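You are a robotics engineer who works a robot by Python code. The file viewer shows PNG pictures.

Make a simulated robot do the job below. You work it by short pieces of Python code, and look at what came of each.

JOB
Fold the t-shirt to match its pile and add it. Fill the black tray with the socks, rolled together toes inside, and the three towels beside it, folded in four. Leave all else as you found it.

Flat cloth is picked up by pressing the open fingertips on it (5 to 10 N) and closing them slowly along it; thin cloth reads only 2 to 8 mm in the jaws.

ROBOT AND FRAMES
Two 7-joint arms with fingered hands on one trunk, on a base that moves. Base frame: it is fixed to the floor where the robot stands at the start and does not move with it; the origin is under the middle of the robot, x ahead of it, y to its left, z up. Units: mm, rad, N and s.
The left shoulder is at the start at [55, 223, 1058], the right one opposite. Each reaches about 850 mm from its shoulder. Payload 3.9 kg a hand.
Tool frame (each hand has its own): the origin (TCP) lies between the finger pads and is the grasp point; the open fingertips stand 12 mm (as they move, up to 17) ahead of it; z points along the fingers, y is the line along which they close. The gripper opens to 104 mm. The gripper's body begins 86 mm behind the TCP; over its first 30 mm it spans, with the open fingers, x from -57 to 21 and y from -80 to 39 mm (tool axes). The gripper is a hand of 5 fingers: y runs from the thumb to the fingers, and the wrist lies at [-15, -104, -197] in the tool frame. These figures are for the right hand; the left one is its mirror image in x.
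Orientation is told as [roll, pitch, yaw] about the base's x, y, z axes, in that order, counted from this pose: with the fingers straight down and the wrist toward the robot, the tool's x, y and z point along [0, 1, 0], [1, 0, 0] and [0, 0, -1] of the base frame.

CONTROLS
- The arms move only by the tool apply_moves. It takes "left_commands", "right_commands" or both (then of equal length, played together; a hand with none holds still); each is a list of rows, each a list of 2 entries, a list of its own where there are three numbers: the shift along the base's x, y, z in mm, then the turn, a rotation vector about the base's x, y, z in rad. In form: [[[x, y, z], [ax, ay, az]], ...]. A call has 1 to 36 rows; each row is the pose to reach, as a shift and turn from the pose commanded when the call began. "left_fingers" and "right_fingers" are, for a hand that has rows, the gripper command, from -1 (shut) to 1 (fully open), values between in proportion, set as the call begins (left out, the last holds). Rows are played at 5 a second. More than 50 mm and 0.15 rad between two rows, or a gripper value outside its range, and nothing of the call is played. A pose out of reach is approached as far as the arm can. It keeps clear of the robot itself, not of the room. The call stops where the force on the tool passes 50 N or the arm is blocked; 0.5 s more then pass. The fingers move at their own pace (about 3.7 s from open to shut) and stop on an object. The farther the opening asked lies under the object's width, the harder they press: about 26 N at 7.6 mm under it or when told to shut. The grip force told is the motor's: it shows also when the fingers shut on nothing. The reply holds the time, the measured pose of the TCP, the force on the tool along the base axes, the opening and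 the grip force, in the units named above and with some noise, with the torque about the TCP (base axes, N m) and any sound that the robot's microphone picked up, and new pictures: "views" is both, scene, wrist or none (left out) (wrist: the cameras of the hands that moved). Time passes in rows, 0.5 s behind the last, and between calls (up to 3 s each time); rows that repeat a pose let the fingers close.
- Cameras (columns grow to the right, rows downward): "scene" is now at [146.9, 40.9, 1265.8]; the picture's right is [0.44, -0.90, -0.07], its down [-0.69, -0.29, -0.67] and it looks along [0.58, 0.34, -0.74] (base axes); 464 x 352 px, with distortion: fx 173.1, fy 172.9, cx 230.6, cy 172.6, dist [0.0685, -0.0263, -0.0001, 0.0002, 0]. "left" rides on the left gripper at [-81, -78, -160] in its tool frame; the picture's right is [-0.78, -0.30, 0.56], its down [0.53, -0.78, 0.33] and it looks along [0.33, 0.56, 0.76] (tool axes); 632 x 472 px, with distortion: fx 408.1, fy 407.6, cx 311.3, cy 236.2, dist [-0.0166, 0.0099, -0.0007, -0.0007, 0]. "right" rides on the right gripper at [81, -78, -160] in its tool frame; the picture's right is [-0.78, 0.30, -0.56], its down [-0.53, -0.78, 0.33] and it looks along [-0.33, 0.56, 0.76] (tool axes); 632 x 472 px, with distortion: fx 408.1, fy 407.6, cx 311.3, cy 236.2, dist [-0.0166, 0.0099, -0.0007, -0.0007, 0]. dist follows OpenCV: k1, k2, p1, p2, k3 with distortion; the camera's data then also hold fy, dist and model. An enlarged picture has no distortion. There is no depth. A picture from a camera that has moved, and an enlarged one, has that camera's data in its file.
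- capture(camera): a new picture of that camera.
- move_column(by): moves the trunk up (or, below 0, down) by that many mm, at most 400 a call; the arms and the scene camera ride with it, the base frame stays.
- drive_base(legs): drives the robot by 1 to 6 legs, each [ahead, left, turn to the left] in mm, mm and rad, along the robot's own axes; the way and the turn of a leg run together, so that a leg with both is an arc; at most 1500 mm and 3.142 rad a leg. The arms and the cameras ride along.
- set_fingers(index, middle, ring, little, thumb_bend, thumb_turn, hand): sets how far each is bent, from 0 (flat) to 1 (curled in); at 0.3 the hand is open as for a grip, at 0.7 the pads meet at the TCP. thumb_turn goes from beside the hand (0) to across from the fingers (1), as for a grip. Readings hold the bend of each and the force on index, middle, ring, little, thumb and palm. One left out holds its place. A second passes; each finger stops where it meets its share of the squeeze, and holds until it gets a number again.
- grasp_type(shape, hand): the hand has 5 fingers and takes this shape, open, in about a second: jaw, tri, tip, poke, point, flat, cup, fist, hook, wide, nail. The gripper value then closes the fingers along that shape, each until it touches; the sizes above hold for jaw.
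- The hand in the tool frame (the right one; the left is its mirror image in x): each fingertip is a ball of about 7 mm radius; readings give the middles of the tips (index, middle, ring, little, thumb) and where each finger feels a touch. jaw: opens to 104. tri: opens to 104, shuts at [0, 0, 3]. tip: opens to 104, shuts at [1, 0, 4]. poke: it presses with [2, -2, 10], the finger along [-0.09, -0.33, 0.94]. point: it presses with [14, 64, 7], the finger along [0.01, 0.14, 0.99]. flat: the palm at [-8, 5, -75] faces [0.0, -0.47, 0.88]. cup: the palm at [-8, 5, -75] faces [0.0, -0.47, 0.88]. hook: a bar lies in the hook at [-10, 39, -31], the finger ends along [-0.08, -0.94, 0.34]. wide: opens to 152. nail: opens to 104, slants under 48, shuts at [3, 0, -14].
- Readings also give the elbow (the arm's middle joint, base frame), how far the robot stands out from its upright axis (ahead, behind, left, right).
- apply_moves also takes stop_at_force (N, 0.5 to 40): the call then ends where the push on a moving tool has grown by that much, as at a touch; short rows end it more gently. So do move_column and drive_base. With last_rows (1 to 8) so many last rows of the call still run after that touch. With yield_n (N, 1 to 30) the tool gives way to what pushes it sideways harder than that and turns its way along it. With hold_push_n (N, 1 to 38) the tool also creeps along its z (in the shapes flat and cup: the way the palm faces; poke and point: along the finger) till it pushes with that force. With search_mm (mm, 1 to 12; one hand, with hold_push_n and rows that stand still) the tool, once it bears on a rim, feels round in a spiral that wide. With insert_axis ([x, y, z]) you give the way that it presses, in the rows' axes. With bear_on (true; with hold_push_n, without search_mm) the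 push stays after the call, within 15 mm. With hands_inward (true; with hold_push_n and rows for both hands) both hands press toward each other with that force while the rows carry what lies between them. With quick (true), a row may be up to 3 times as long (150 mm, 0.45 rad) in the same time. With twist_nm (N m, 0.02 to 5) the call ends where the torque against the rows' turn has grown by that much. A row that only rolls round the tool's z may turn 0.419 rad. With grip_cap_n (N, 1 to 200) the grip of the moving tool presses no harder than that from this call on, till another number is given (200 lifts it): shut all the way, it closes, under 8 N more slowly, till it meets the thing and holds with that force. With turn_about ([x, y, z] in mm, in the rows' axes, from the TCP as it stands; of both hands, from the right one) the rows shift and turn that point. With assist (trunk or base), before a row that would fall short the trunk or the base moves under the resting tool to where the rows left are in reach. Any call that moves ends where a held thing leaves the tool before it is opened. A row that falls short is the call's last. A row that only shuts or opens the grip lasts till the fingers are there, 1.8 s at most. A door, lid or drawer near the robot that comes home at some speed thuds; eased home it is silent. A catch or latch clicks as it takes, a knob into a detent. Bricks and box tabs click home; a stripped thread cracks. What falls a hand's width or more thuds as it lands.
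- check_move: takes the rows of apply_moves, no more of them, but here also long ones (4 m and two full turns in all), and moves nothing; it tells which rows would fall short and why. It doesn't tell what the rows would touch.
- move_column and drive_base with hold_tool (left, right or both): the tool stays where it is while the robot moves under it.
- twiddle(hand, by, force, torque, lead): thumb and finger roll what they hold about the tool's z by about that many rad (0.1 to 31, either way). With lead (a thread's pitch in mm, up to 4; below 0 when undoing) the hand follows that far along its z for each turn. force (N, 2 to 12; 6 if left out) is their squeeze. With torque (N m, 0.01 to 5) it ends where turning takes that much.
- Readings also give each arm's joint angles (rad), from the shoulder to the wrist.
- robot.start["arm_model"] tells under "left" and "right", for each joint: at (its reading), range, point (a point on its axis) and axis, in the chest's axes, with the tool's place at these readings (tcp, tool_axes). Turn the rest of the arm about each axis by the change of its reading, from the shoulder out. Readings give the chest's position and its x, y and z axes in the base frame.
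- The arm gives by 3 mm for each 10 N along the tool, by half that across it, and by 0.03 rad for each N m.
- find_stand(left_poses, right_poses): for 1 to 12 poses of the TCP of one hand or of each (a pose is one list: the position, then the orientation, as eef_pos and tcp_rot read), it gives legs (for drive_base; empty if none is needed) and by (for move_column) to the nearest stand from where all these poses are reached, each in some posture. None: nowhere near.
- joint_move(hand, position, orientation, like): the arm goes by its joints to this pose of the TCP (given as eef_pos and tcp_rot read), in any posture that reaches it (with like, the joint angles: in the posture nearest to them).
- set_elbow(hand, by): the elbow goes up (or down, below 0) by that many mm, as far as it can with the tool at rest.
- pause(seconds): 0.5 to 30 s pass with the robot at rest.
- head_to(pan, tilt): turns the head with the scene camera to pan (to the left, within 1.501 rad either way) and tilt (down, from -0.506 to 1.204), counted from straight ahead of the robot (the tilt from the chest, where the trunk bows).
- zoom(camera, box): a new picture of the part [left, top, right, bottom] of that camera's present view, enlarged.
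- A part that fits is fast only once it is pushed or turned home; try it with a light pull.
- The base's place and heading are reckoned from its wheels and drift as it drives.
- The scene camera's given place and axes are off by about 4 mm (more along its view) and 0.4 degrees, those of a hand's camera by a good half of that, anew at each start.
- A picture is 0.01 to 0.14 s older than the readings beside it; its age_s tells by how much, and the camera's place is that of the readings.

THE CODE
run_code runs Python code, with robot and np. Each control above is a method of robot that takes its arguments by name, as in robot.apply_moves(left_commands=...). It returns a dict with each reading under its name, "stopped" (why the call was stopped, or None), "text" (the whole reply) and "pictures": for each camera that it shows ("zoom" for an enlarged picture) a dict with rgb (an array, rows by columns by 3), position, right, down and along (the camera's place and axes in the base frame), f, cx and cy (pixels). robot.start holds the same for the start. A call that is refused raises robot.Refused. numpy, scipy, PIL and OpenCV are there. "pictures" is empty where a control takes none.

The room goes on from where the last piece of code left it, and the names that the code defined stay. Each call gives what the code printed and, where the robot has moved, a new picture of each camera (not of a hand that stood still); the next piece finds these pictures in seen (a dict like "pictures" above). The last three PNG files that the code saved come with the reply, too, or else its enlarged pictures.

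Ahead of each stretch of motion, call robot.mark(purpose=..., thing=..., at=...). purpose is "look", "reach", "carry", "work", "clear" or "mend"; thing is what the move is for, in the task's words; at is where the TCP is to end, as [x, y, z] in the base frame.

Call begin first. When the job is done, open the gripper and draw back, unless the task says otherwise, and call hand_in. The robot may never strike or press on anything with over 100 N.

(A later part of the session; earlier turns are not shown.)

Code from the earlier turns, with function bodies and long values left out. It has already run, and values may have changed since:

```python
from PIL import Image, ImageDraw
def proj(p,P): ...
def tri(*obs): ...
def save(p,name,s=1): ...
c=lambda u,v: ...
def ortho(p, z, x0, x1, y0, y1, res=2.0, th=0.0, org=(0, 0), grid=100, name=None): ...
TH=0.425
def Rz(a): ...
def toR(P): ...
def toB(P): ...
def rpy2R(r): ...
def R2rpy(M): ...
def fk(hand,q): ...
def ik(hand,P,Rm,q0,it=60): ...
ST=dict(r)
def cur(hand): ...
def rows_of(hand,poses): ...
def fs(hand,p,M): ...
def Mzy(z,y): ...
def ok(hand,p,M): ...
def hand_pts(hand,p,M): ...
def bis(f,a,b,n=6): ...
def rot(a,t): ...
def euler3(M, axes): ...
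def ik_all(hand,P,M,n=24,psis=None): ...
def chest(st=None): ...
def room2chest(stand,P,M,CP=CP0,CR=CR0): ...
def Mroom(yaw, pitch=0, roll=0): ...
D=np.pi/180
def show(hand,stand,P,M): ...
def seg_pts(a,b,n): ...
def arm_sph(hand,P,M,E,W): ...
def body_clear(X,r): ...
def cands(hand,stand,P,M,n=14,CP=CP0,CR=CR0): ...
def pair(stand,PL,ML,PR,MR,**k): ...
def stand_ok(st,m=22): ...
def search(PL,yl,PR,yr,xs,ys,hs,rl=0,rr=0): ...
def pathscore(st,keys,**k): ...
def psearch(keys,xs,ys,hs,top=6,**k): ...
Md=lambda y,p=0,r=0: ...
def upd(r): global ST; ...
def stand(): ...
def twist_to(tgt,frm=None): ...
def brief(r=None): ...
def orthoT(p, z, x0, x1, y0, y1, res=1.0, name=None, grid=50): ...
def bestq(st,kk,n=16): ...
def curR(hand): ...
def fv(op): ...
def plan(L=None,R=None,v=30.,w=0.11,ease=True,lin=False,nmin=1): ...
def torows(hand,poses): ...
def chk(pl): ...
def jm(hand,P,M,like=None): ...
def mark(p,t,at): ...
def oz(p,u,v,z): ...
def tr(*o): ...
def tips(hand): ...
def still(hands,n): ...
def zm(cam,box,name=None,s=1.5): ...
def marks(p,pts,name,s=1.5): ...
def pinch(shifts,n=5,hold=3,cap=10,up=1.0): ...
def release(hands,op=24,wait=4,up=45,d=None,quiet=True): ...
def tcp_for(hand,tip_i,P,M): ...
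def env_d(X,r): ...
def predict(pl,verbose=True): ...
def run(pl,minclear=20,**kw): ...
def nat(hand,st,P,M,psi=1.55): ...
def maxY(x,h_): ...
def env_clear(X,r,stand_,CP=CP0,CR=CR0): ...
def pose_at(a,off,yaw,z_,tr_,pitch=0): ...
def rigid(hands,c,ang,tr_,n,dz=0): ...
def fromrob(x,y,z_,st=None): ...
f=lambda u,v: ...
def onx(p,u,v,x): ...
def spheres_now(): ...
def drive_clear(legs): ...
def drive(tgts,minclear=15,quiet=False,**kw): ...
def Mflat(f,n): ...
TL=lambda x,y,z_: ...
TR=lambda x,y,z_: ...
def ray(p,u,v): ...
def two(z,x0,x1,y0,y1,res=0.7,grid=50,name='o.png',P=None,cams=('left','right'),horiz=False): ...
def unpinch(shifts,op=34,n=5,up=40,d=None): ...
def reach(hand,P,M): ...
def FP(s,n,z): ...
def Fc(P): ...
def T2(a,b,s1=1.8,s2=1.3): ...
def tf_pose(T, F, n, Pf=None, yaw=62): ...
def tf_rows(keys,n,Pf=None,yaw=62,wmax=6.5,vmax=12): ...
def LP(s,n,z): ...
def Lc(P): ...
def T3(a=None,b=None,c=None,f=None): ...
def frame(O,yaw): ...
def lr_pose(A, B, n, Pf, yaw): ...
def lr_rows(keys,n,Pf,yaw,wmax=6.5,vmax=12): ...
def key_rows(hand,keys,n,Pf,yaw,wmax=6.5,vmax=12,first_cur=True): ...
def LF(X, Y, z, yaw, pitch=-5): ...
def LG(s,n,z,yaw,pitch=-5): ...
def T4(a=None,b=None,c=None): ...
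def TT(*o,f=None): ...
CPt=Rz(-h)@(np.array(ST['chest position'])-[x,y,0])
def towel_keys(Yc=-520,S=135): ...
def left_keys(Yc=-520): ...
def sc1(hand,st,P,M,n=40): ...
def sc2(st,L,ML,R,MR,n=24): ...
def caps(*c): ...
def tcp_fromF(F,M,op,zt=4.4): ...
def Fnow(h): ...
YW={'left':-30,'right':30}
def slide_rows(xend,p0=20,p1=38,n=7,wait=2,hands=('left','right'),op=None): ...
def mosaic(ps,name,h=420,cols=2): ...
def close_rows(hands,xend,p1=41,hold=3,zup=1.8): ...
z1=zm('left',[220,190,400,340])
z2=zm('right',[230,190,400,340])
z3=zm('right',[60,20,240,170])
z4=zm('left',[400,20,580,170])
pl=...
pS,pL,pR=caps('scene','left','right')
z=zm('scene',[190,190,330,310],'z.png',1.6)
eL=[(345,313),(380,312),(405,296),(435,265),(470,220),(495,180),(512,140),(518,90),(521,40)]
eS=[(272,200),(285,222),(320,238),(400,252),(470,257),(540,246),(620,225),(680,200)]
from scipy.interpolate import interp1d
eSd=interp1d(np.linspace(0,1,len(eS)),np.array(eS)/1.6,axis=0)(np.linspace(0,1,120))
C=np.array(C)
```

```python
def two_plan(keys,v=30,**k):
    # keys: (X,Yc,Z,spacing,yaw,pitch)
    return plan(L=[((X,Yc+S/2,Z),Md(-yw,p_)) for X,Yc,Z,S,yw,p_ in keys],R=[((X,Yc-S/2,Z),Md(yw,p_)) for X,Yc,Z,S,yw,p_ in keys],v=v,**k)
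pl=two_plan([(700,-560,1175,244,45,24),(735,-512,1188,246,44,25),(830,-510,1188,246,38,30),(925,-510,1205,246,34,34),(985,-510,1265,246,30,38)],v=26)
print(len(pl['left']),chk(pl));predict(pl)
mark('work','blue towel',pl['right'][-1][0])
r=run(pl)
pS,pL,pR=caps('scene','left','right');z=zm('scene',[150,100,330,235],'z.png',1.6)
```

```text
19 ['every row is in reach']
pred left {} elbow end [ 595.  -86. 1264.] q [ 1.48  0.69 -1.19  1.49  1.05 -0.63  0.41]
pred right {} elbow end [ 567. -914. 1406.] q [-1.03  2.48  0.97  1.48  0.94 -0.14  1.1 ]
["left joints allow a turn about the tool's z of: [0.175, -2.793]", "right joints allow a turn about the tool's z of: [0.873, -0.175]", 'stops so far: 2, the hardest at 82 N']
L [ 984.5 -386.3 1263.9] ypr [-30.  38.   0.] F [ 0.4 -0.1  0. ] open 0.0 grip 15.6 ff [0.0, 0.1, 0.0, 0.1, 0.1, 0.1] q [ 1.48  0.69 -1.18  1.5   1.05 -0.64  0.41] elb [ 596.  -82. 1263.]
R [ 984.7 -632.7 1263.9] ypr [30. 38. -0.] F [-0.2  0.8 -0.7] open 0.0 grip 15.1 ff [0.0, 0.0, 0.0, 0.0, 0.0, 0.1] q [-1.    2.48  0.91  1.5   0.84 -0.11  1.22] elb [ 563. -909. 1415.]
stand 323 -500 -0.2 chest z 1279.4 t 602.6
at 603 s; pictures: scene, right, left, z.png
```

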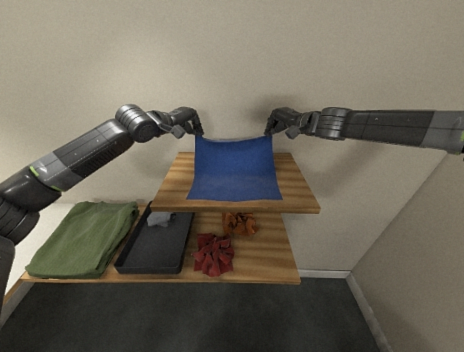

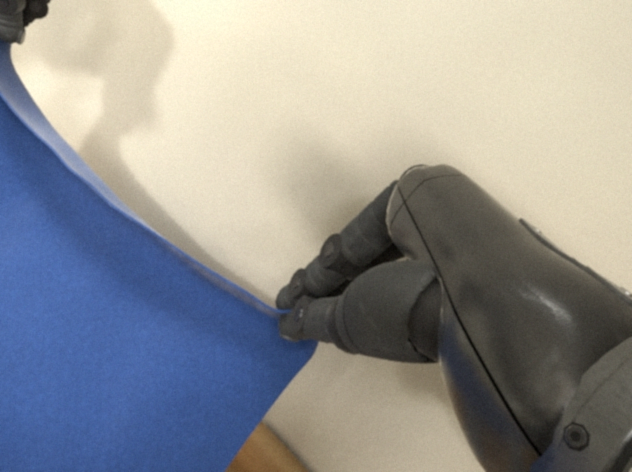

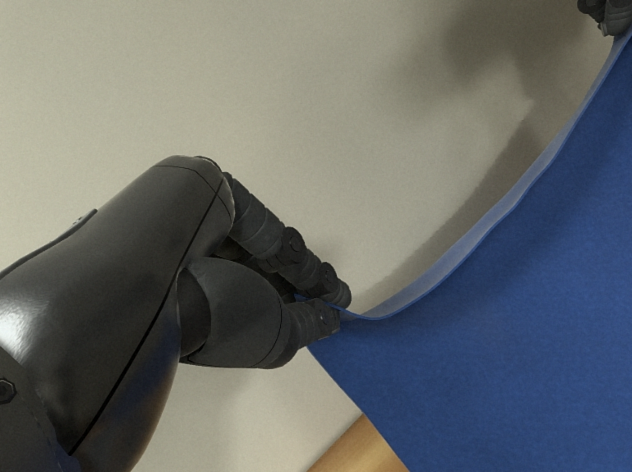

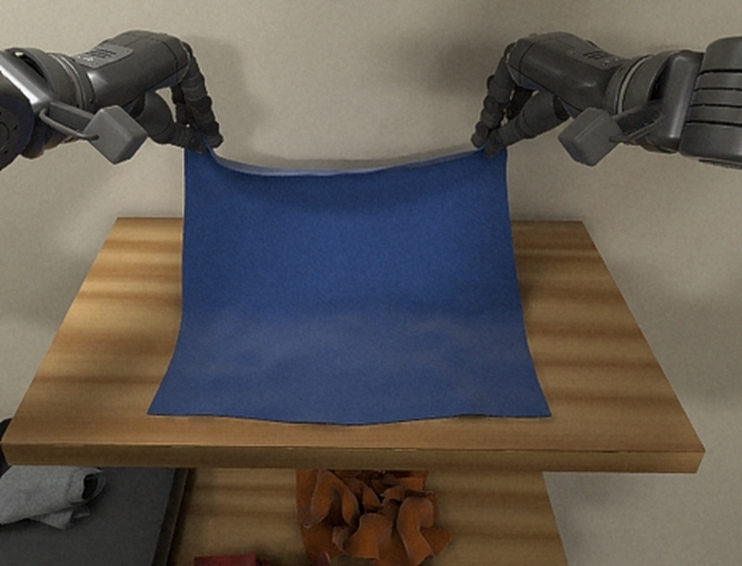

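```python
ZU=1131.5
for uv in [(148,414),(551,417),(350,425),(1,446),(705,452)]: print(uv,oz(z,uv[0]/1.6,uv[1]/1.6,ZU+1))
print(proj(z,toB(np.array([curR('left')[0],curR('right')[0]])))*1.6)
print(tips('left'),tips('right'))
print(onx(z,185/1.6,150/1.6,985),onx(z,507/1.6,150/1.6,985))
```

```text
(148, 414) [ 788.6 -362.1 1132.5]
(551, 417) [ 785.7 -656.3 1132.5]
(350, 425) [ 777.5 -509.7 1132.5]
(1, 446) [ 756.9 -266.3 1132.5]
(705, 452) [ 751.6 -754.3 1132.5]
[[201.89 138.3 ]
 [493.03 138.28]]
[[ 983.7 -396.2 1261.8]
 [ 995.1 -379.9 1263.3]
 [1006.7 -368.2 1273.3]
 [1001.4 -345.3 1273.9]
 [ 983.9 -384.7 1259.1]] [[ 984.6 -624.6 1262.2]
 [ 995.4 -637.7 1261.7]
 [ 998.7 -656.4 1263.7]
 [1000.6 -672.7 1274.3]
 [ 982.8 -633.3 1256.4]]
[ 985.  -370.6 1253.1] [ 985.  -646.1 1253.2]
at 603 s; pictures: none, as the robot has not moved
```

```python
pl=two_plan([(935,-509,1258,248,30,34),(865,-509,1212,250,30,30),(818,-509,1168,250,30,26),(801,-509,1150,250,30,25)],v=22)
print(len(pl['left']),chk(pl));predict(pl)
mark('work','blue towel',pl['right'][-1][0])
r=run(pl)
pS,pL,pR=caps('scene','left','right');z=zm('scene',[160,140,310,230],'z.png',1.6)
a=ortho(pL,ZU+2,750,900,-480,-330,res=0.3,th=TH,grid=10);b=ortho(pR,ZU+2,750,900,-690,-540,res=0.3,th=TH,grid=10)
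Image.fromarray(np.hstack([a,b])).save('o.png');print(tips('left'),tips('right'))
```

```text
12 ['every row is in reach']
pred left {} elbow end [ 523.  -14. 1231.] q [ 1.28  0.99 -1.21  2.2   0.77 -0.92  0.85]
pred right {} elbow end [ 507. -986. 1373.] q [-1.01  2.17  0.93  2.2   0.59 -0.56  1.37]
["left joints allow a turn about the tool's z of: [3.665, -2.094]", "right joints allow a turn about the tool's z of: [1.396, -2.269]", 'stops so far: 2, the hardest at 82 N']
L [ 801.  -383.8 1150.5] ypr [-30.  25.   0.] F [ 0.8 -0.2 -0.1] open 0.0 grip 14.6 ff [0.0, 0.1, 0.0, 0.0, 0.1, 0.1] q [ 1.3   0.98 -1.23  2.2   0.75 -0.93  0.87] elb [ 523.  -14. 1233.]
R [ 801.1 -634.1 1150.1] ypr [29. 25.  0.] F [ 0.2  1.1 -0.1] open 0.0 grip 14.6 ff [0.0, 0.0, 0.0, 0.0, 0.1, 0.0] q [-0.93  2.21  0.82  2.2   0.52 -0.53  1.48] elb [ 504. -977. 1392.]
stand 323 -500 -0.2 chest z 1279.2 t 605.4
[[ 799.8 -393.5 1147.5]
 [ 811.3 -377.1 1148.7]
 [ 824.5 -366.4 1157.6]
 [ 819.5 -343.9 1161.7]
 [ 799.5 -381.7 1146.1]] [[ 800.7 -626.2 1147.6]
 [ 812.  -639.3 1146.9]
 [ 814.6 -658.1 1149.8]
 [ 818.5 -673.1 1161.6]
 [ 797.7 -635.5 1143.2]]
at 606 s; pictures: scene, right, left, z.png, o.png
```

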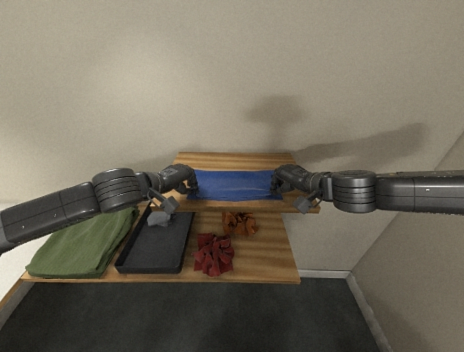

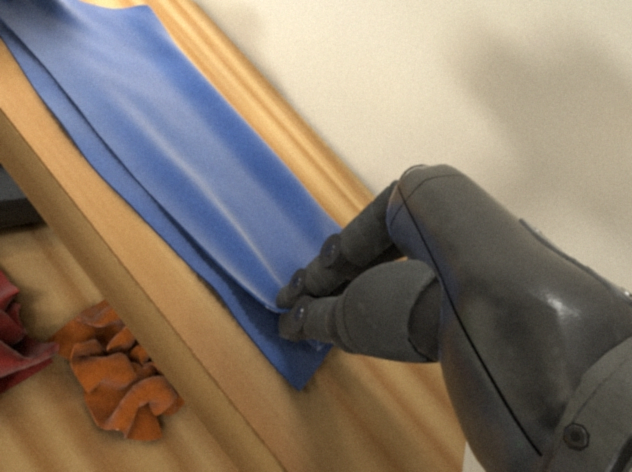

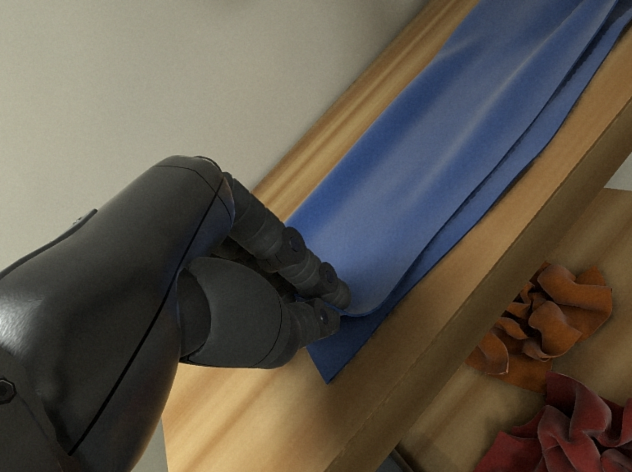

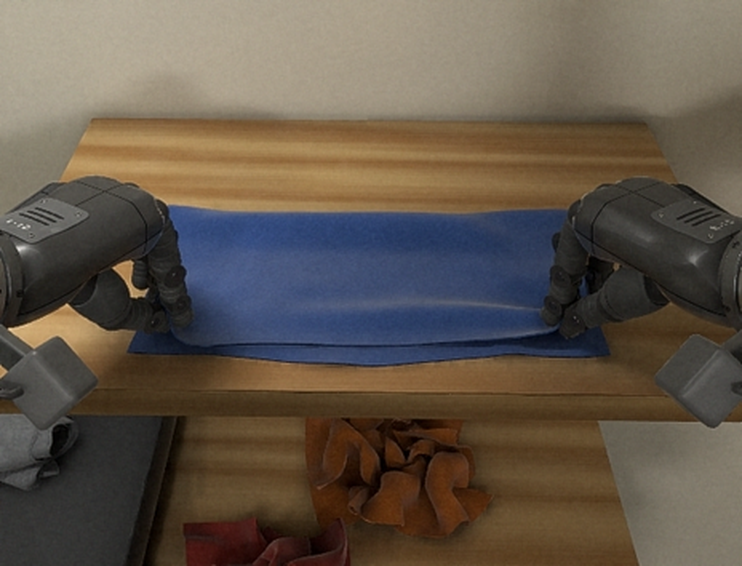

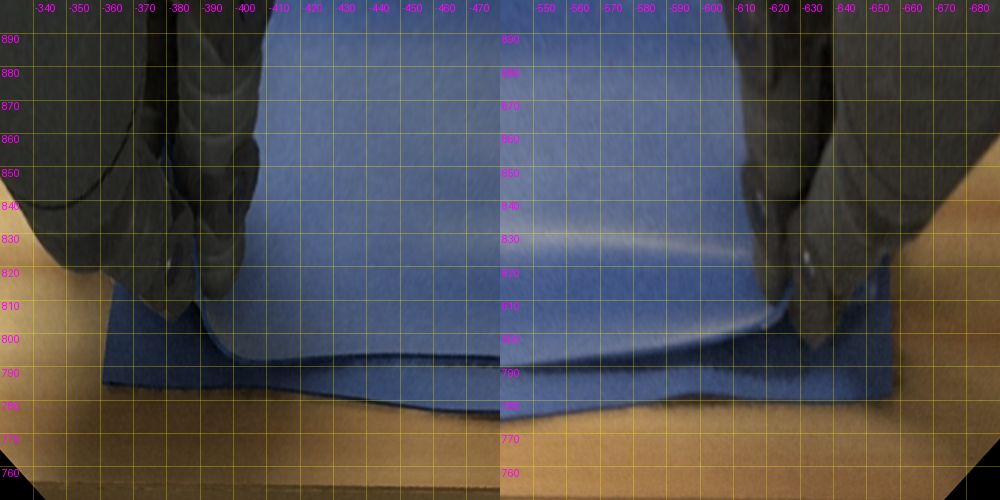

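```python
pl=plan(L=[((796,-383.5,1148),Md(-30,22))],R=[((792,-635,1149),Md(30,22))],v=6,ease=False)
r=run(pl,quiet=True,minclear=10)
def let_go_rows(hands,zT,op=26,p1=3,zF=None,lift=((0,0,5),(-4,0,22),(-8,0,45))):
    # thumb slides back at height zT, fingertips stay over their spot
    pl={};N=int(np.ceil(op/5.6))
    for h in hands:
        p,M=curR(h);yw=np.degrees(np.arctan2(M[1,1],M[0,1]));p0=np.degrees(np.arcsin(M[2,1]));F=p+M@np.array([0,7.3,3.8]);T=p+M@np.array([0,-7.3,3.8]);rows=[]
        zF_=F[2] if zF is None else zF
        for i in range(1,N+1):
            o=min(op,5.6*i);f=o/op;Fi=np.array([F[0],F[1],F[2]+(zF_-F[2])*f]);zt=T[2]+(zT-T[2])*min(1,2*f)
            Mi=Md(yw,np.degrees(np.arcsin((Fi[2]-zt)/(o+14.6))));rows.append((tcp_fromF(Fi,Mi,o,3.8),Mi))
        rows+=[(rows[-1][0]+np.array(d,float),Mi) for d in lift];pl[h]=rows
    return pl
pl=let_go_rows(['left','right'],1142.5,op=28,zF=1146)
mark('clear','blue towel',pl['right'][-1][0])
r=run(pl,lf=28,rf=28,minclear=10)
pS,pL,pR=caps('scene','left','right');z=zm('scene',[160,140,310,230],'z.png',1.6)
a=ortho(pL,ZU+2,750,960,-480,-330,res=0.3,th=TH,grid=10);b=ortho(pR,ZU+2,750,960,-690,-540,res=0.3,th=TH,grid=10)
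Image.fromarray(np.hstack([a,b])).save('o.png')
```

```text
["left joints allow a turn about the tool's z of: [3.316, -2.793]", "right joints allow a turn about the tool's z of: [1.222, -1.745]", 'stops so far: 2, the hardest at 82 N']
L [ 775.9 -377.6 1193.4] ypr [-30.   5.  -0.] F [0.3 0.3 0.3] open 25.9 grip 0.2 ff [0.0, 0.0, 0.0, 0.1, 0.1, 0.0] q [ 1.57  0.85 -1.22  2.04  1.28 -1.31  0.68] elb [ 561.  -41. 1286.]
R [ 772.1 -641.4 1193.6] ypr [30.  5. -0.] F [-0.3  0.  -0.4] open 27.8 grip 0.0 ff [0.0, 0.1, 0.0, 0.1, 0.0, 0.1] q [-0.66  2.36  0.78  2.06  1.62 -0.64  0.72] elb [ 491. -941. 1464.]
stand 323 -500 -0.2 chest z 1279.4 t 608.4
at 608 s; pictures: scene, right, left, z.png, o.png
```

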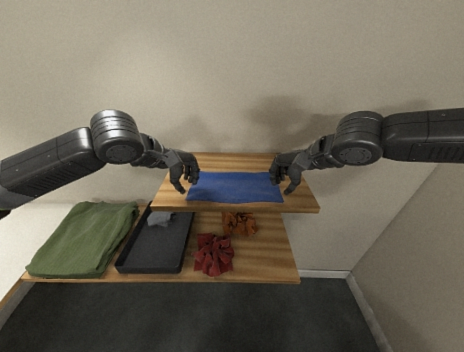

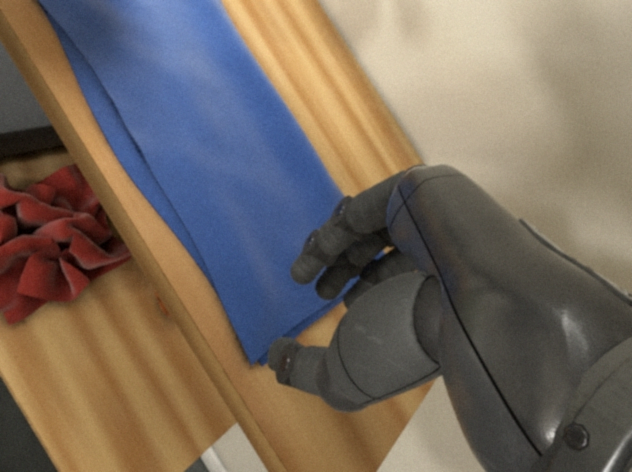

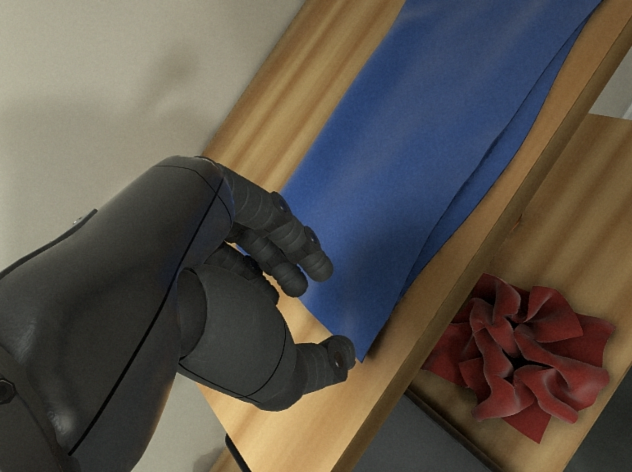

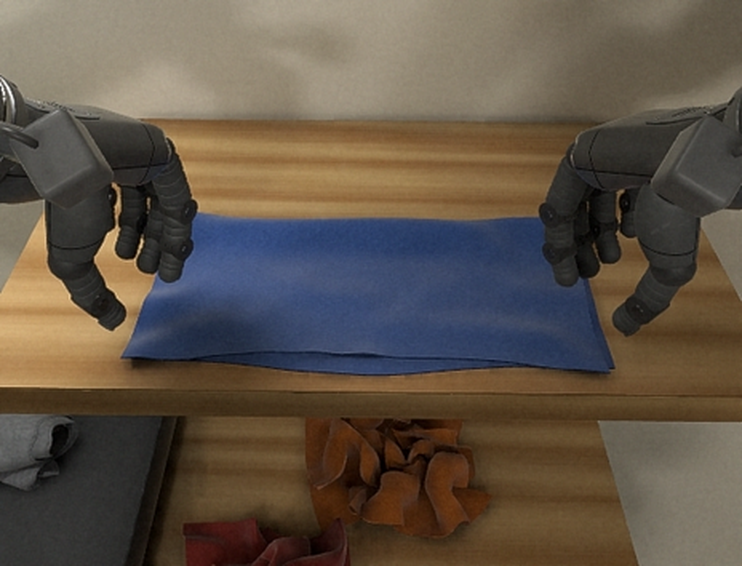

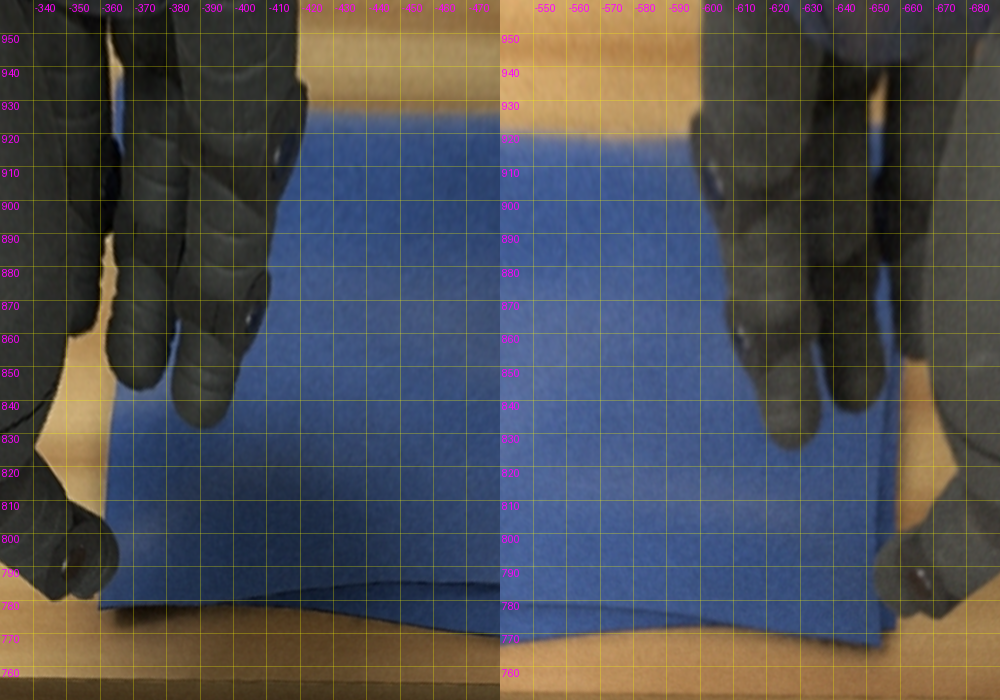

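```python
print([oz(z,u/1.6,v/1.6,ZU+3) for u,v in [(121,358),(611,372),(200,214),(540,218),(380,218),(587,280)]])
st=stand();st=(st[0],st[1],st[2]/D)
for far in ('left','right'):
  for yw in (75,82,90):
    o=[]
    for Y,Z,pl_,pr_ in [(-630,1142,0,0),(-510,1270,8,0),(-386,1150,15,0),(-386,1150,15,8)]:
        xl,xr=(895,795) if far=='left' else (795,895)
        o.append(sc2(st,(xl,Y,Z),Md(-yw,pl_),(xr,Y,Z),Md(yw,pr_),n=40))
    print(far,yw,o)
```

```text
[array([ 781.3, -359.3, 1134.5]), array([ 769.8, -653.6, 1134.5]), array([ 933.9, -385.6, 1134.5]), array([ 928.8, -639.6, 1134.5]), array([ 928.7, -520.5, 1134.5]), array([ 856.1, -658.5, 1134.5])]
left 75 [10, 9, 9, 14]
left 82 [10, 10, 10, 14]
left 90 [-999, 10, 12, 14]
right 75 [10, 14, 18, 18]
right 82 [10, 12, 15, 16]
right 90 [10, 10, 12, 14]
at 608 s; pictures: none, as the robot has not moved
```

```python
for far in ('left','right'):
    xl,xr=(897,793) if far=='left' else (793,897)
    yw=82
    L=[((800 if far=='right' else 860,-480,1200),Md(-62,4)),((xl,-610,1185),Md(-yw,1)),((xl,-630,1150),Md(-yw,0)),((xl,-600,1230),Md(-yw,3)),((xl,-510,1275),Md(-yw,8)),((xl,-386,1152),Md(-yw,15))]
    R=[((xr-20*(far=='right'),-660,1200),Md(62,4)),((xr,-636,1185),Md(yw,1)),((xr,-630,1150),Md(yw,0)),((xr,-600,1230),Md(yw,0)),((xr,-510,1275),Md(yw,0)),((xr,-386,1152),Md(yw,4))]
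    pl=plan(L=L,R=R,v=32);print(far,len(pl['left']),chk(pl));predict(pl)
    print([sc1('left',st,P,M) for P,M in L],[sc1('right',st,P,M) for P,M in R])
```

```text
left 24 ['right hand would fall short: row 16, 17, 18, 19, 20, 21, 22, 23, 24 (row 16: joint 1, 2 at its end (1 is at the shoulder); short by 11.0 mm and 0.0 rad; another posture of the arm reaches the last pose; with assist the robot looks for a place from which the rows are in reach)']
pred left {} elbow end [ 620. -129. 1229.] q [ 1.36  0.52 -0.98  1.07  1.91 -1.36 -0.96]
pred right {} elbow end [ 587. -895. 1393.] q [-1.12  2.54  1.16  1.91  2.09 -0.36 -0.36]
[123, 54, 44, 50, 86, 108] [175, 154, 130, 141, 115, 97]
right 24 ['right hand would fall short: row 9, 10, 11, 12, 13, 14, 15, 16, 17, 18, 19, 20, 21, 22, 23, 24 (row 9: joint 1, 2 at its end (1 is at the shoulder); short by 10.0 mm and 0.087 rad; another posture of the arm reaches the last pose; with assist the robot looks for a place from which the rows are in reach)']
pred left {} elbow end [ 564.  -57. 1211.] q [ 1.23  0.79 -0.96  1.64  1.91 -1.22 -0.69]
pred right {} elbow end [ 587. -896. 1392.] q [-1.12  2.54  1.1   1.76  2.31 -0.29 -0.66]
[135, 90, 85, 90, 118, 108] [154, 115, 121, 101, 66, 67]
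at 608 s; pictures: scene
```

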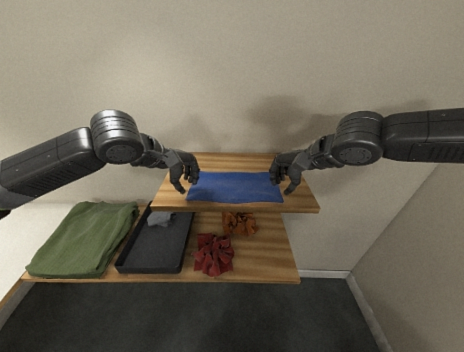

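```python
def jpath(hand,q1,n=11):
    CPc,CRc=chest();q0=np.array(ST[hand+'_joint angles']);out=[]
    for f in np.linspace(0,1,n):
        q=q0+(q1-q0)*f;t_,Mm,pts,_=fk(hand,q);X,r=arm_sph(hand,t_,Mm,pts[3],pts[5]);Xr=toR(X@CRc.T+CPc);e=env_d(Xr[1:],r[1:]);k=min(e,key=e.get)
        out.append((toR(CRc@t_+CPc).round().tolist(),k,round(e[k]),round(body_clear(X,r))))
    return out
s_=stand()
for P_,M_ in [((897,-650,1205),Md(78,2)),((800,-650,1205),Md(78,2))]:
    cs=[c for c in cands('right',s_,np.array(P_,float),M_,n=30,CP=CPt) if c[2][0]>0 and c[2][5]<0][:4]
    for c in cs: print(round(c[0]),round(c[1],2),c[2].round(2))
    for o in jpath('right',cs[0][2]): print('   ',o)
```

```text
119 1.42 [ 1.88  0.53 -1.42  0.99  2.08 -1.39 -0.87]
119 1.55 [ 1.96  0.54 -1.58  0.99  2.2  -1.34 -0.91]
111 1.28 [ 1.82  0.52 -1.27  0.99  1.96 -1.45 -0.85]
106 1.69 [ 2.03  0.53 -1.73  0.99  2.33 -1.29 -0.96]
    ([772.0, -644.0, 1194.0], 'upper', 44, 145)
    ([805.0, -777.0, 1247.0], 'upper', 100, 168)
    ([800.0, -891.0, 1270.0], 'upper', 175, 186)
    ([785.0, -967.0, 1257.0], 'upper', 225, 199)
    ([782.0, -996.0, 1220.0], 'upper', 235, 204)
    ([799.0, -979.0, 1183.0], 'upper', 208, 203)
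    ([832.0, -926.0, 1164.0], 'upper', 152, 194)
    ([866.0, -851.0, 1170.0], 'upper', 83, 178)
    ([890.0, -772.0, 1199.0], 'upper', 50, 160)
    ([901.0, -702.0, 1244.0], 'upper', 93, 141)
    ([901.0, -649.0, 1302.0], 'wallX', 129, 117)
144 1.42 [ 1.88  0.81 -1.4   1.55  2.05 -1.29 -0.6 ]
141 1.55 [ 2.01  0.81 -1.59  1.55  2.16 -1.2  -0.65]
127 1.28 [ 1.76  0.78 -1.21  1.55  1.95 -1.37 -0.56]
117 1.69 [ 2.14  0.8  -1.79  1.55  2.28 -1.12 -0.72]
    ([772.0, -644.0, 1194.0], 'upper', 44, 145)
    ([791.0, -755.0, 1237.0], 'upper', 88, 166)
    ([784.0, -846.0, 1260.0], 'upper', 140, 182)
    ([768.0, -905.0, 1259.0], 'upper', 177, 194)
    ([761.0, -928.0, 1240.0], 'upper', 184, 202)
    ([767.0, -916.0, 1220.0], 'upper', 164, 205)
    ([782.0, -875.0, 1209.0], 'upper', 124, 202)
    ([799.0, -816.0, 1214.0], 'upper', 85, 194)
    ([810.0, -752.0, 1232.0], 'upper', 80, 181)
    ([811.0, -693.0, 1258.0], 'upper', 107, 166)
    ([806.0, -649.0, 1287.0], 'upper', 138, 148)
at 608 s; pictures: none, as the robot has not moved
```

```python
x,y,h=ST['robot x, y, heading'];CRt=Rz(-h)@chest()[1];print(CRt.round(3))
def sc1(hand,st,P,M,n=40,natural=True):
    c=cands(hand,(st[0],st[1],st[2]*D),np.array(P,float),M,n=n,CP=CPt,CR=CRt)
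    if natural: c=[k for k in c if k[2][2]<0.3 and k[2][5]<0]
    return round(c[0][0]) if c else None
def sc2(st,L,ML,R,MR,n=24):
    return round(pair((st[0],st[1],st[2]*D),np.array(L,float),ML,np.array(R,float),MR,n=n,CP=CPt,CR=CRt)[0])
for far in ('left','right'):
    xl,xr=(897,793) if far=='left' else (793,897)
    yw=82
    L=[((xl,-630,1142),Md(-yw,0)),((xl,-510,1275),Md(-yw,8)),((xl,-386,1152),Md(-yw,15))]
    R=[((xr,-630,1142),Md(yw,0)),((xr,-510,1275),Md(yw,0)),((xr,-386,1152),Md(yw,2))]
    print(far,[sc1('left',st,P,M) for P,M in L],[sc1('right',st,P,M) for P,M in R])
for P_,M_ in [((897,-650,1205),Md(78,2)),((800,-650,1205),Md(78,2))]:
    cs=[c for c in cands('right',s_,np.array(P_,float),M_,n=30,CP=CPt,CR=CRt) if c[2][0]>0 and c[2][5]<0][:4]
    for c in cs: print(round(c[0]),round(c[1],2),c[2].round(2))
    for o in jpath('right',cs[0][2]): print('   ',o)
```

```text
[[ 1. -0.  0.]
 [ 0.  1. -0.]
 [-0.  0.  1.]]
left [46, 88, 109] [122, 121, 98]
right [89, 123, 109] [122, 72, 65]
122 1.42 [ 1.71  0.55 -1.41  1.01  2.06 -1.39 -0.87]
122 1.55 [ 1.78  0.55 -1.57  1.01  2.19 -1.33 -0.9 ]
112 1.28 [ 1.64  0.53 -1.25  1.01  1.94 -1.45 -0.84]
109 1.69 [ 1.86  0.55 -1.72  1.01  2.32 -1.28 -0.95]
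    ([772.0, -644.0, 1194.0], 'upper', 44, 145)
    ([805.0, -775.0, 1239.0], 'upper', 92, 168)
    ([800.0, -889.0, 1254.0], 'upper', 162, 186)
    ([783.0, -965.0, 1235.0], 'upper', 212, 199)
    ([777.0, -995.0, 1193.0], 'upper', 224, 204)
    ([789.0, -979.0, 1147.0], 'upper', 200, 203)
    ([817.0, -927.0, 1117.0], 'upper', 147, 194)
    ([848.0, -854.0, 1110.0], 'upper', 73, 179)
    ([874.0, -775.0, 1126.0], 'upper', -7, 161)
    ([889.0, -704.0, 1160.0], 'upper', 7, 142)
    ([897.0, -651.0, 1206.0], 'upper', 56, 122)
145 1.55 [ 1.83  0.82 -1.58  1.56  2.14 -1.2  -0.65]
144 1.42 [ 1.7   0.82 -1.38  1.56  2.03 -1.28 -0.6 ]
126 1.28 [ 1.57  0.79 -1.19  1.56  1.93 -1.37 -0.56]
121 1.69 [ 1.96  0.81 -1.77  1.56  2.26 -1.12 -0.71]
    ([772.0, -644.0, 1194.0], 'upper', 44, 145)
    ([790.0, -756.0, 1229.0], 'upper', 80, 166)
    ([781.0, -847.0, 1243.0], 'upper', 127, 182)
    ([764.0, -905.0, 1233.0], 'upper', 161, 194)
    ([756.0, -924.0, 1208.0], 'upper', 164, 202)
    ([760.0, -908.0, 1180.0], 'upper', 139, 205)
    ([774.0, -863.0, 1163.0], 'upper', 91, 202)
    ([789.0, -803.0, 1160.0], 'upper', 36, 194)
    ([798.0, -739.0, 1169.0], 'upper', 15, 182)
    ([801.0, -686.0, 1185.0], 'upper', 33, 167)
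    ([800.0, -651.0, 1206.0], 'upper', 56, 151)
at 608 s; pictures: none, as the robot has not moved
```

```python
P_=np.array([885,-690,1235.]);M_=Md(76,4)
cs=[c for c in cands('right',s_,P_,M_,n=30,CP=CPt,CR=CRt) if c[2][0]>0 and c[2][5]<0];print(cs[0][2].round(2));print(jpath('right',cs[0][2]))
mark('reach','blue towel',P_)
try:
    r=jm('right',P_,M_,like=cs[0][2]);brief(r)
except robot.Refused as e: print('refused',e)
```

```text
[ 1.85  0.65 -1.6   1.05  2.25 -1.35 -0.91]
[([772.0, -644.0, 1194.0], 'upper', 44, 145), ([802.0, -775.0, 1238.0], 'upper', 91, 167), ([794.0, -886.0, 1254.0], 'upper', 160, 184), ([777.0, -959.0, 1237.0], 'upper', 208, 197), ([769.0, -986.0, 1199.0], 'upper', 218, 204), ([781.0, -971.0, 1159.0], 'upper', 195, 204), ([806.0, -922.0, 1135.0], 'upper', 144, 198), ([835.0, -856.0, 1133.0], 'upper', 77, 185), ([859.0, -788.0, 1151.0], 'upper', 18, 169), ([875.0, -730.0, 1187.0], 'upper', 34, 152), ([885.0, -691.0, 1236.0], 'upper', 86, 132)]
['stops so far: 2, the hardest at 82 N']
L [ 776.5 -377.5 1192.7] ypr [-30.   5.  -0.] F [ 0.3 -0.  -0.1] open 25.9 grip 0.1 ff [0.1, 0.0, 0.0, 0.1, 0.0, 0.1] q [ 1.57  0.85 -1.22  2.05  1.28 -1.31  0.68] elb [ 561.  -41. 1286.]
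R [ 884.4 -689.9 1240. ] ypr [76.  4. -0.] F [-0.3  0.  -0.6] open 27.8 grip 0.1 ff [0.1, 0.1, 0.0, 0.0, 0.0, 0.0] q [ 1.82  0.66 -1.52  1.06  2.2  -1.39 -0.89] elb [ 593. -906. 1347.]
stand 323 -500 -0.2 chest z 1278.8 t 614.4
at 614 s; pictures: scene, right
```

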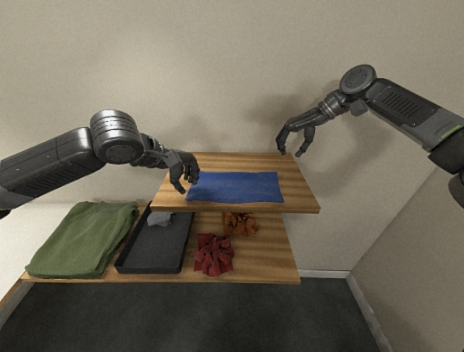

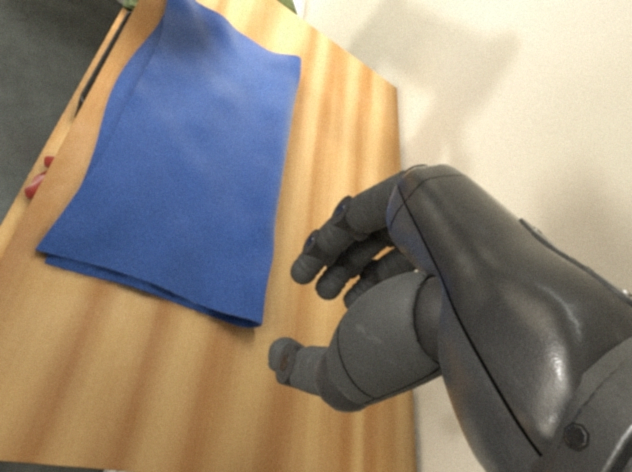

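```python
pR,=caps('right');z1=zm('right',[170,260,290,350],'z.png',1.2)
a=ortho(pR,ZU+2.5,740,960,-690,-330,res=0.4,th=TH,grid=20,name='o.png')
print(oz(pR,260,326,ZU+1),oz(pR,263,322,ZU+8),oz(pR,36,250,ZU+3),oz(pR,45,262,ZU+1.5),oz(pR,301,57,ZU+8))
```

```text
[ 916.4 -663.  1132.5] [ 914.8 -662.1 1139.5] [ 768.8 -655.4 1134.5] [ 775.2 -660.3 1133. ] [ 919.9 -356.4 1139.5]
at 614 s; pictures: z.png, o.png
```

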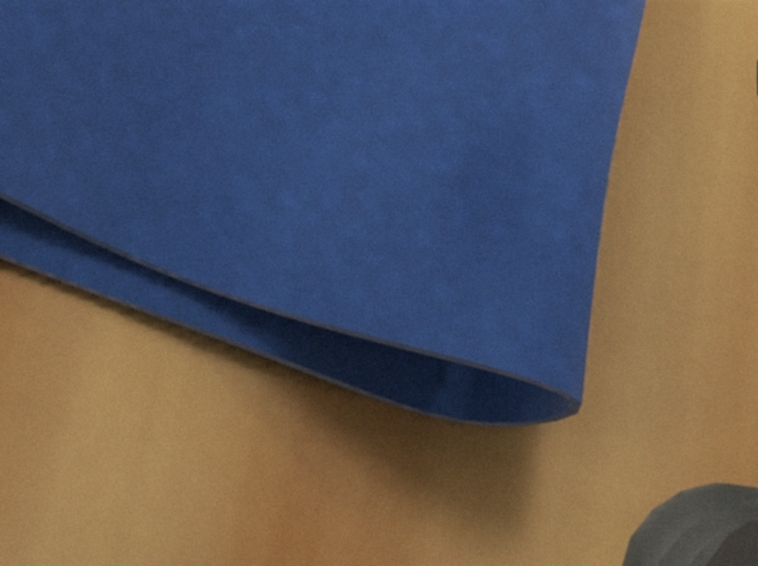

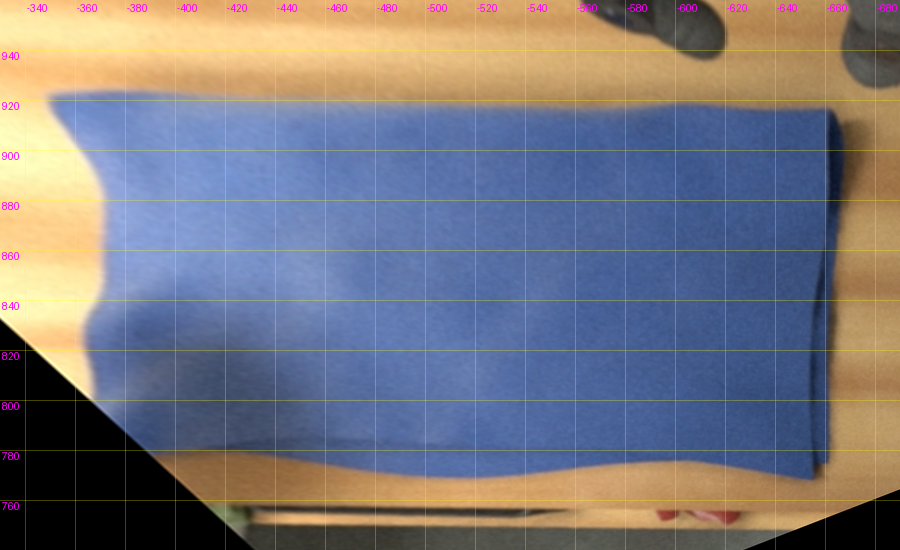

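```python
ML2,MR2=Md(-82,0),Md(82,0)
pl=plan(L=[((782,-480,1200),Md(-60,3)),((791,-605,1187),Md(-80,0)),((791,-630.5,1166),ML2),((791,-630.5,1149.5),ML2)],
        R=[((893,-670,1215),Md(79,2)),((895,-642,1187),MR2),((895,-635.5,1166),MR2),((895,-635.5,1149.5),MR2)],v=34)
print(len(pl['left']),chk(pl));predict(pl)
mark('reach','blue towel',pl['left'][-1][0])
r=run(pl,lf=27,rf=27,quiet=True,minclear=10)
if not r['stopped']:
    r=run(still(['left','right'],5),hold_push_n=4.5,force=True)
    print(tips('left'),tips('right'))
```

```text
12 ['every row is in reach']
pred left {} elbow end [ 660. -263. 1270.] q [ 1.52  0.1  -1.28  1.3   1.61 -1.21 -0.26]
pred right {} elbow end [ 624. -871. 1313.] q [ 1.69  0.53 -1.57  1.04  2.15 -1.29 -0.96]
["left joints allow a turn about the tool's z of: [1.047, -2.269]", "right joints allow a turn about the tool's z of: [1.571, -0.524]", 'stops so far: 2, the hardest at 82 N']
L [ 791.3 -630.7 1143.9] ypr [-82.   0.   0.] F [1.4 0.1 4.8] open 25.9 grip 0.0 ff [0.0, 0.0, 0.0, 0.0, 0.1, 0.1] q [ 1.51  0.1  -1.27  1.31  1.59 -1.21 -0.26] elb [ 659. -261. 1265.]
R [ 895.7 -635.6 1143.4] ypr [82. -0. -0.] F [-0.6 -0.6  4.6] open 27.0 grip 0.0 ff [0.0, 0.0, 0.0, 0.0, 0.0, 0.0] q [ 1.68  0.53 -1.57  1.04  2.14 -1.28 -0.96] elb [ 621. -871. 1311.]
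stand 323 -500 -0.2 chest z 1279.0 t 619.5
[[ 789.  -651.9 1140.4]
 [ 804.9 -649.  1140.5]
 [ 822.4 -648.1 1144.1]
 [ 836.8 -648.7 1155.8]
 [ 788.1 -609.9 1141.5]] [[ 892.6 -613.6 1139.8]
 [ 909.6 -618.2 1138.6]
 [ 926.6 -618.3 1142.6]
 [ 941.1 -618.2 1155.2]
 [ 893.2 -655.7 1140.5]]
at 619 s; pictures: scene, right, left
```

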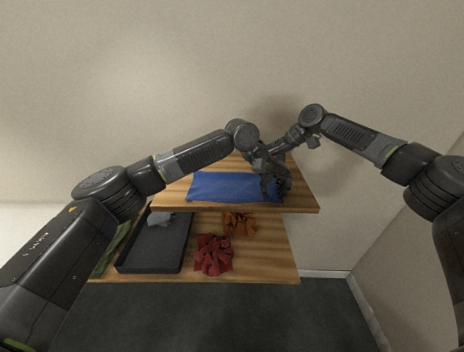

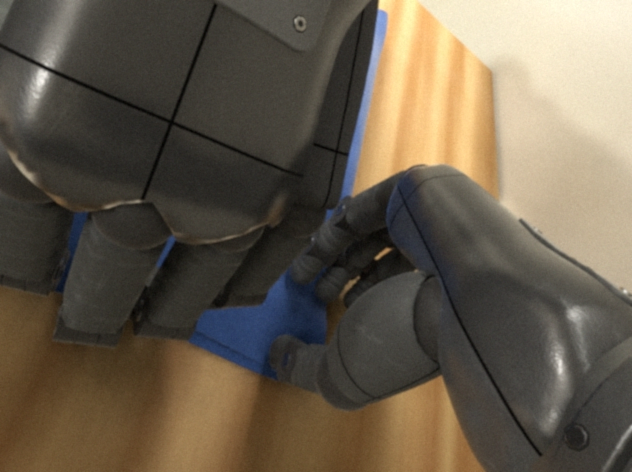

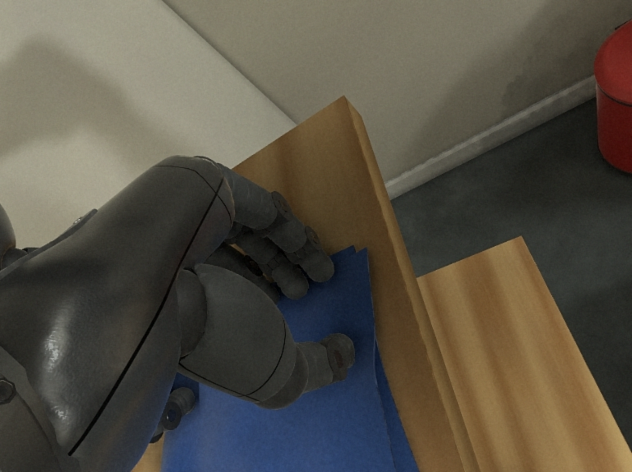

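```python
def pinch2(shifts,dp,n=5,hold=3,cap=15,up=1.0):
    pl={}
    for k,s in shifts.items():
        p,M=curR(k);yw=np.degrees(np.arctan2(M[1,1],M[0,1]));p0=np.degrees(np.arcsin(M[2,1]));y=np.array([np.cos(yw*D),np.sin(yw*D),0]);M2=Md(yw,p0+dp[k])
        pl[k]=[(p+y*s*(i+1)/n+[0,0,-.6],M2) for i in range(n)]+[(p+y*s+[0,0,up],M2)]*hold
    return run(pl,lf=0 if 'left' in pl else None,rf=0 if 'right' in pl else None,grip_cap_n=cap,force=True)
mark('work','blue towel',[791,-618,1145])
r=pinch2({'left':-12,'right':12},{'left':2,'right':1.5})
pS,pL,pR=caps('scene','left','right');z1=zm('left',[240,220,420,370]);z2=zm('right',[190,240,370,390]);z3=zm('scene',[235,160,305,215]);mosaic([z1,z2,z3],'m.png')
```

```text
["left joints allow a turn about the tool's z of: [1.047, -2.618]", "right joints allow a turn about the tool's z of: [1.745, -0.524]", 'stops so far: 2, the hardest at 82 N']
L [ 790.1 -619.2 1145.5] ypr [-82.   2.   0.] F [ 2.  -0.2  6.5] open 0.0 grip 14.8 ff [0.1, 0.1, 0.0, 0.0, 0.0, 0.0] q [ 1.49  0.15 -1.25  1.36  1.59 -1.19 -0.26] elb [ 657. -244. 1259.]
R [ 896.6 -622.7 1144.3] ypr [82.  1.  0.] F [-2.4  0.8  2.4] open 0.0 grip 15.0 ff [0.0, 0.1, 0.0, 0.0, 0.0, 0.0] q [ 1.67  0.51 -1.54  1.03  2.15 -1.27 -0.97] elb [ 625. -865. 1308.]
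stand 323 -500 -0.2 chest z 1278.9 t 621.5
at 622 s; pictures: scene, right, left, m.png
```

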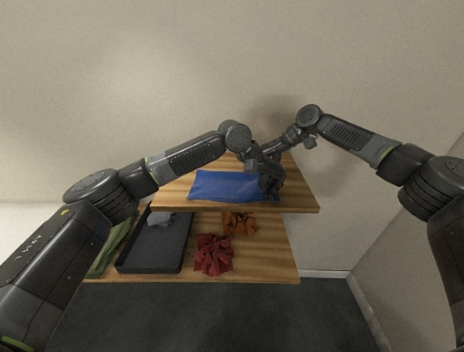

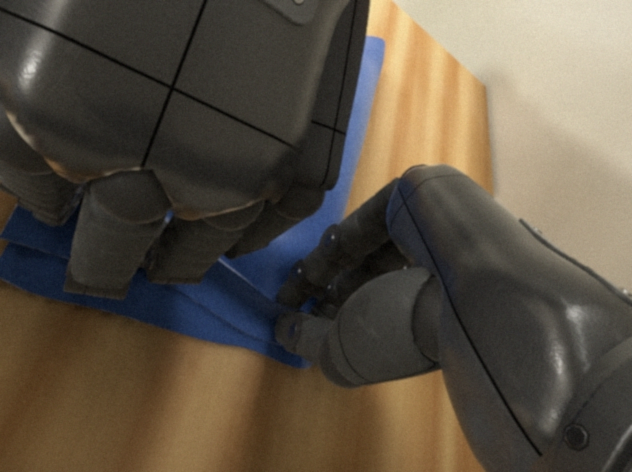

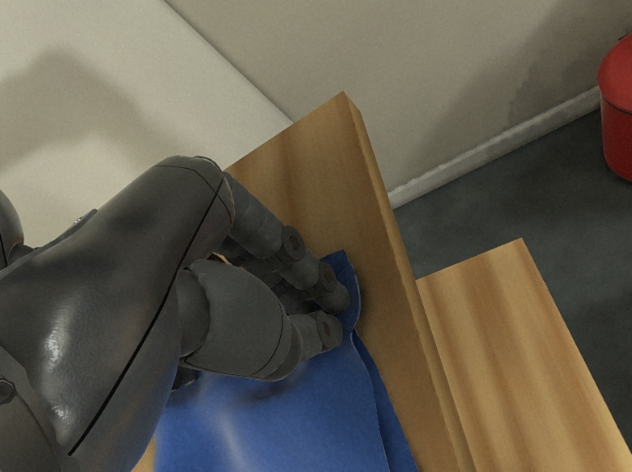

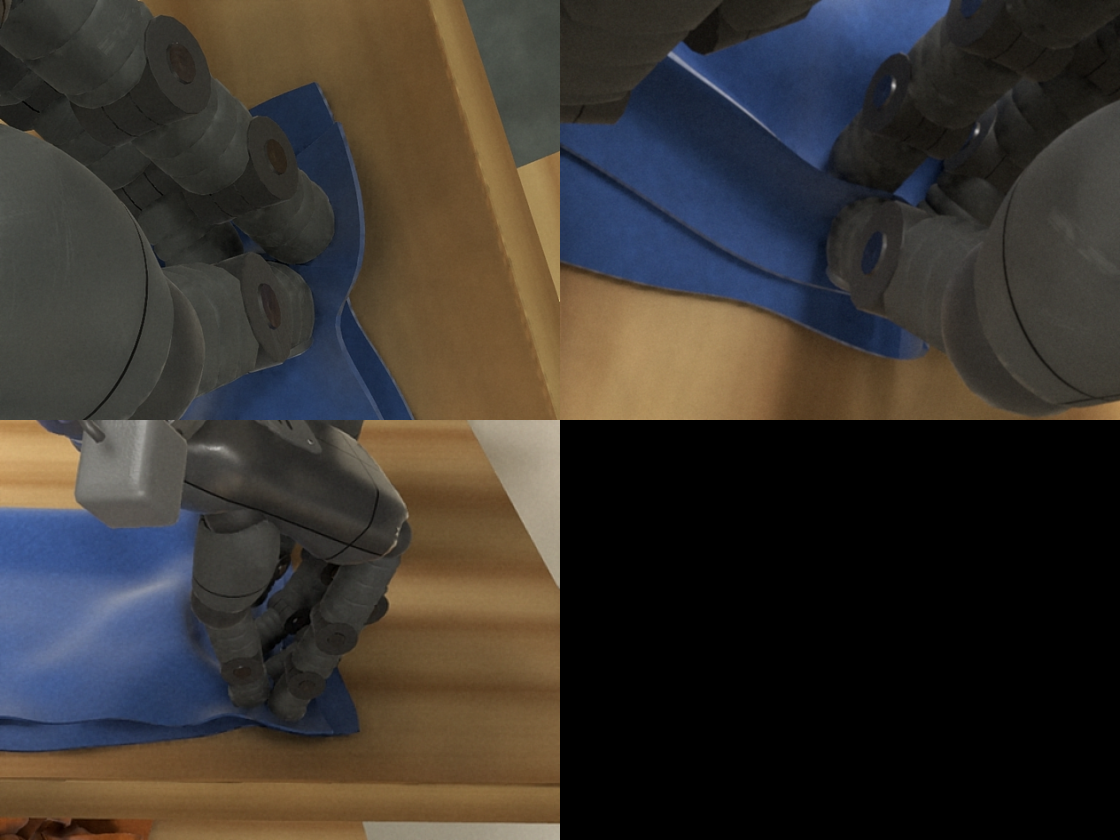

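```python
def rel(hands,d,**k):
    return plan(**{('L' if h=='left' else 'R'):[(curR(h)[0]+np.array(d,float),None)] for h in hands},**k)
r=run(rel(['left','right'],(0,4,26),v=12),minclear=10)
pS,pL,pR=caps('scene','left','right');z1=zm('left',[240,220,420,370]);z2=zm('right',[150,230,370,400]);z3=zm('scene',[235,160,305,215]);mosaic([z1,z2,z3],'m.png')
```

```text
["left joints allow a turn about the tool's z of: [1.047, -2.618]", "right joints allow a turn about the tool's z of: [1.745, -0.524]", 'stops so far: 2, the hardest at 82 N']
L [ 790.6 -614.2 1167.6] ypr [-82.   2.  -0.] F [ 3.7 -0.3 -0.1] open 0.0 grip 14.6 ff [0.1, 0.1, 0.1, 0.0, 0.1, 0.1] q [ 1.52  0.16 -1.23  1.36  1.62 -1.23 -0.26] elb [ 657. -244. 1271.]
R [ 896.9 -619.1 1167. ] ypr [82.  1.  0.] F [-2.9  0.6 -0.3] open 0.0 grip 14.8 ff [0.1, 0.0, 0.0, 0.1, 0.0, 0.0] q [ 1.7   0.5  -1.53  1.02  2.14 -1.31 -0.94] elb [ 626. -861. 1318.]
stand 323 -500 -0.2 chest z 1278.9 t 622.9
at 625 s; pictures: scene, right, left, m.png
```

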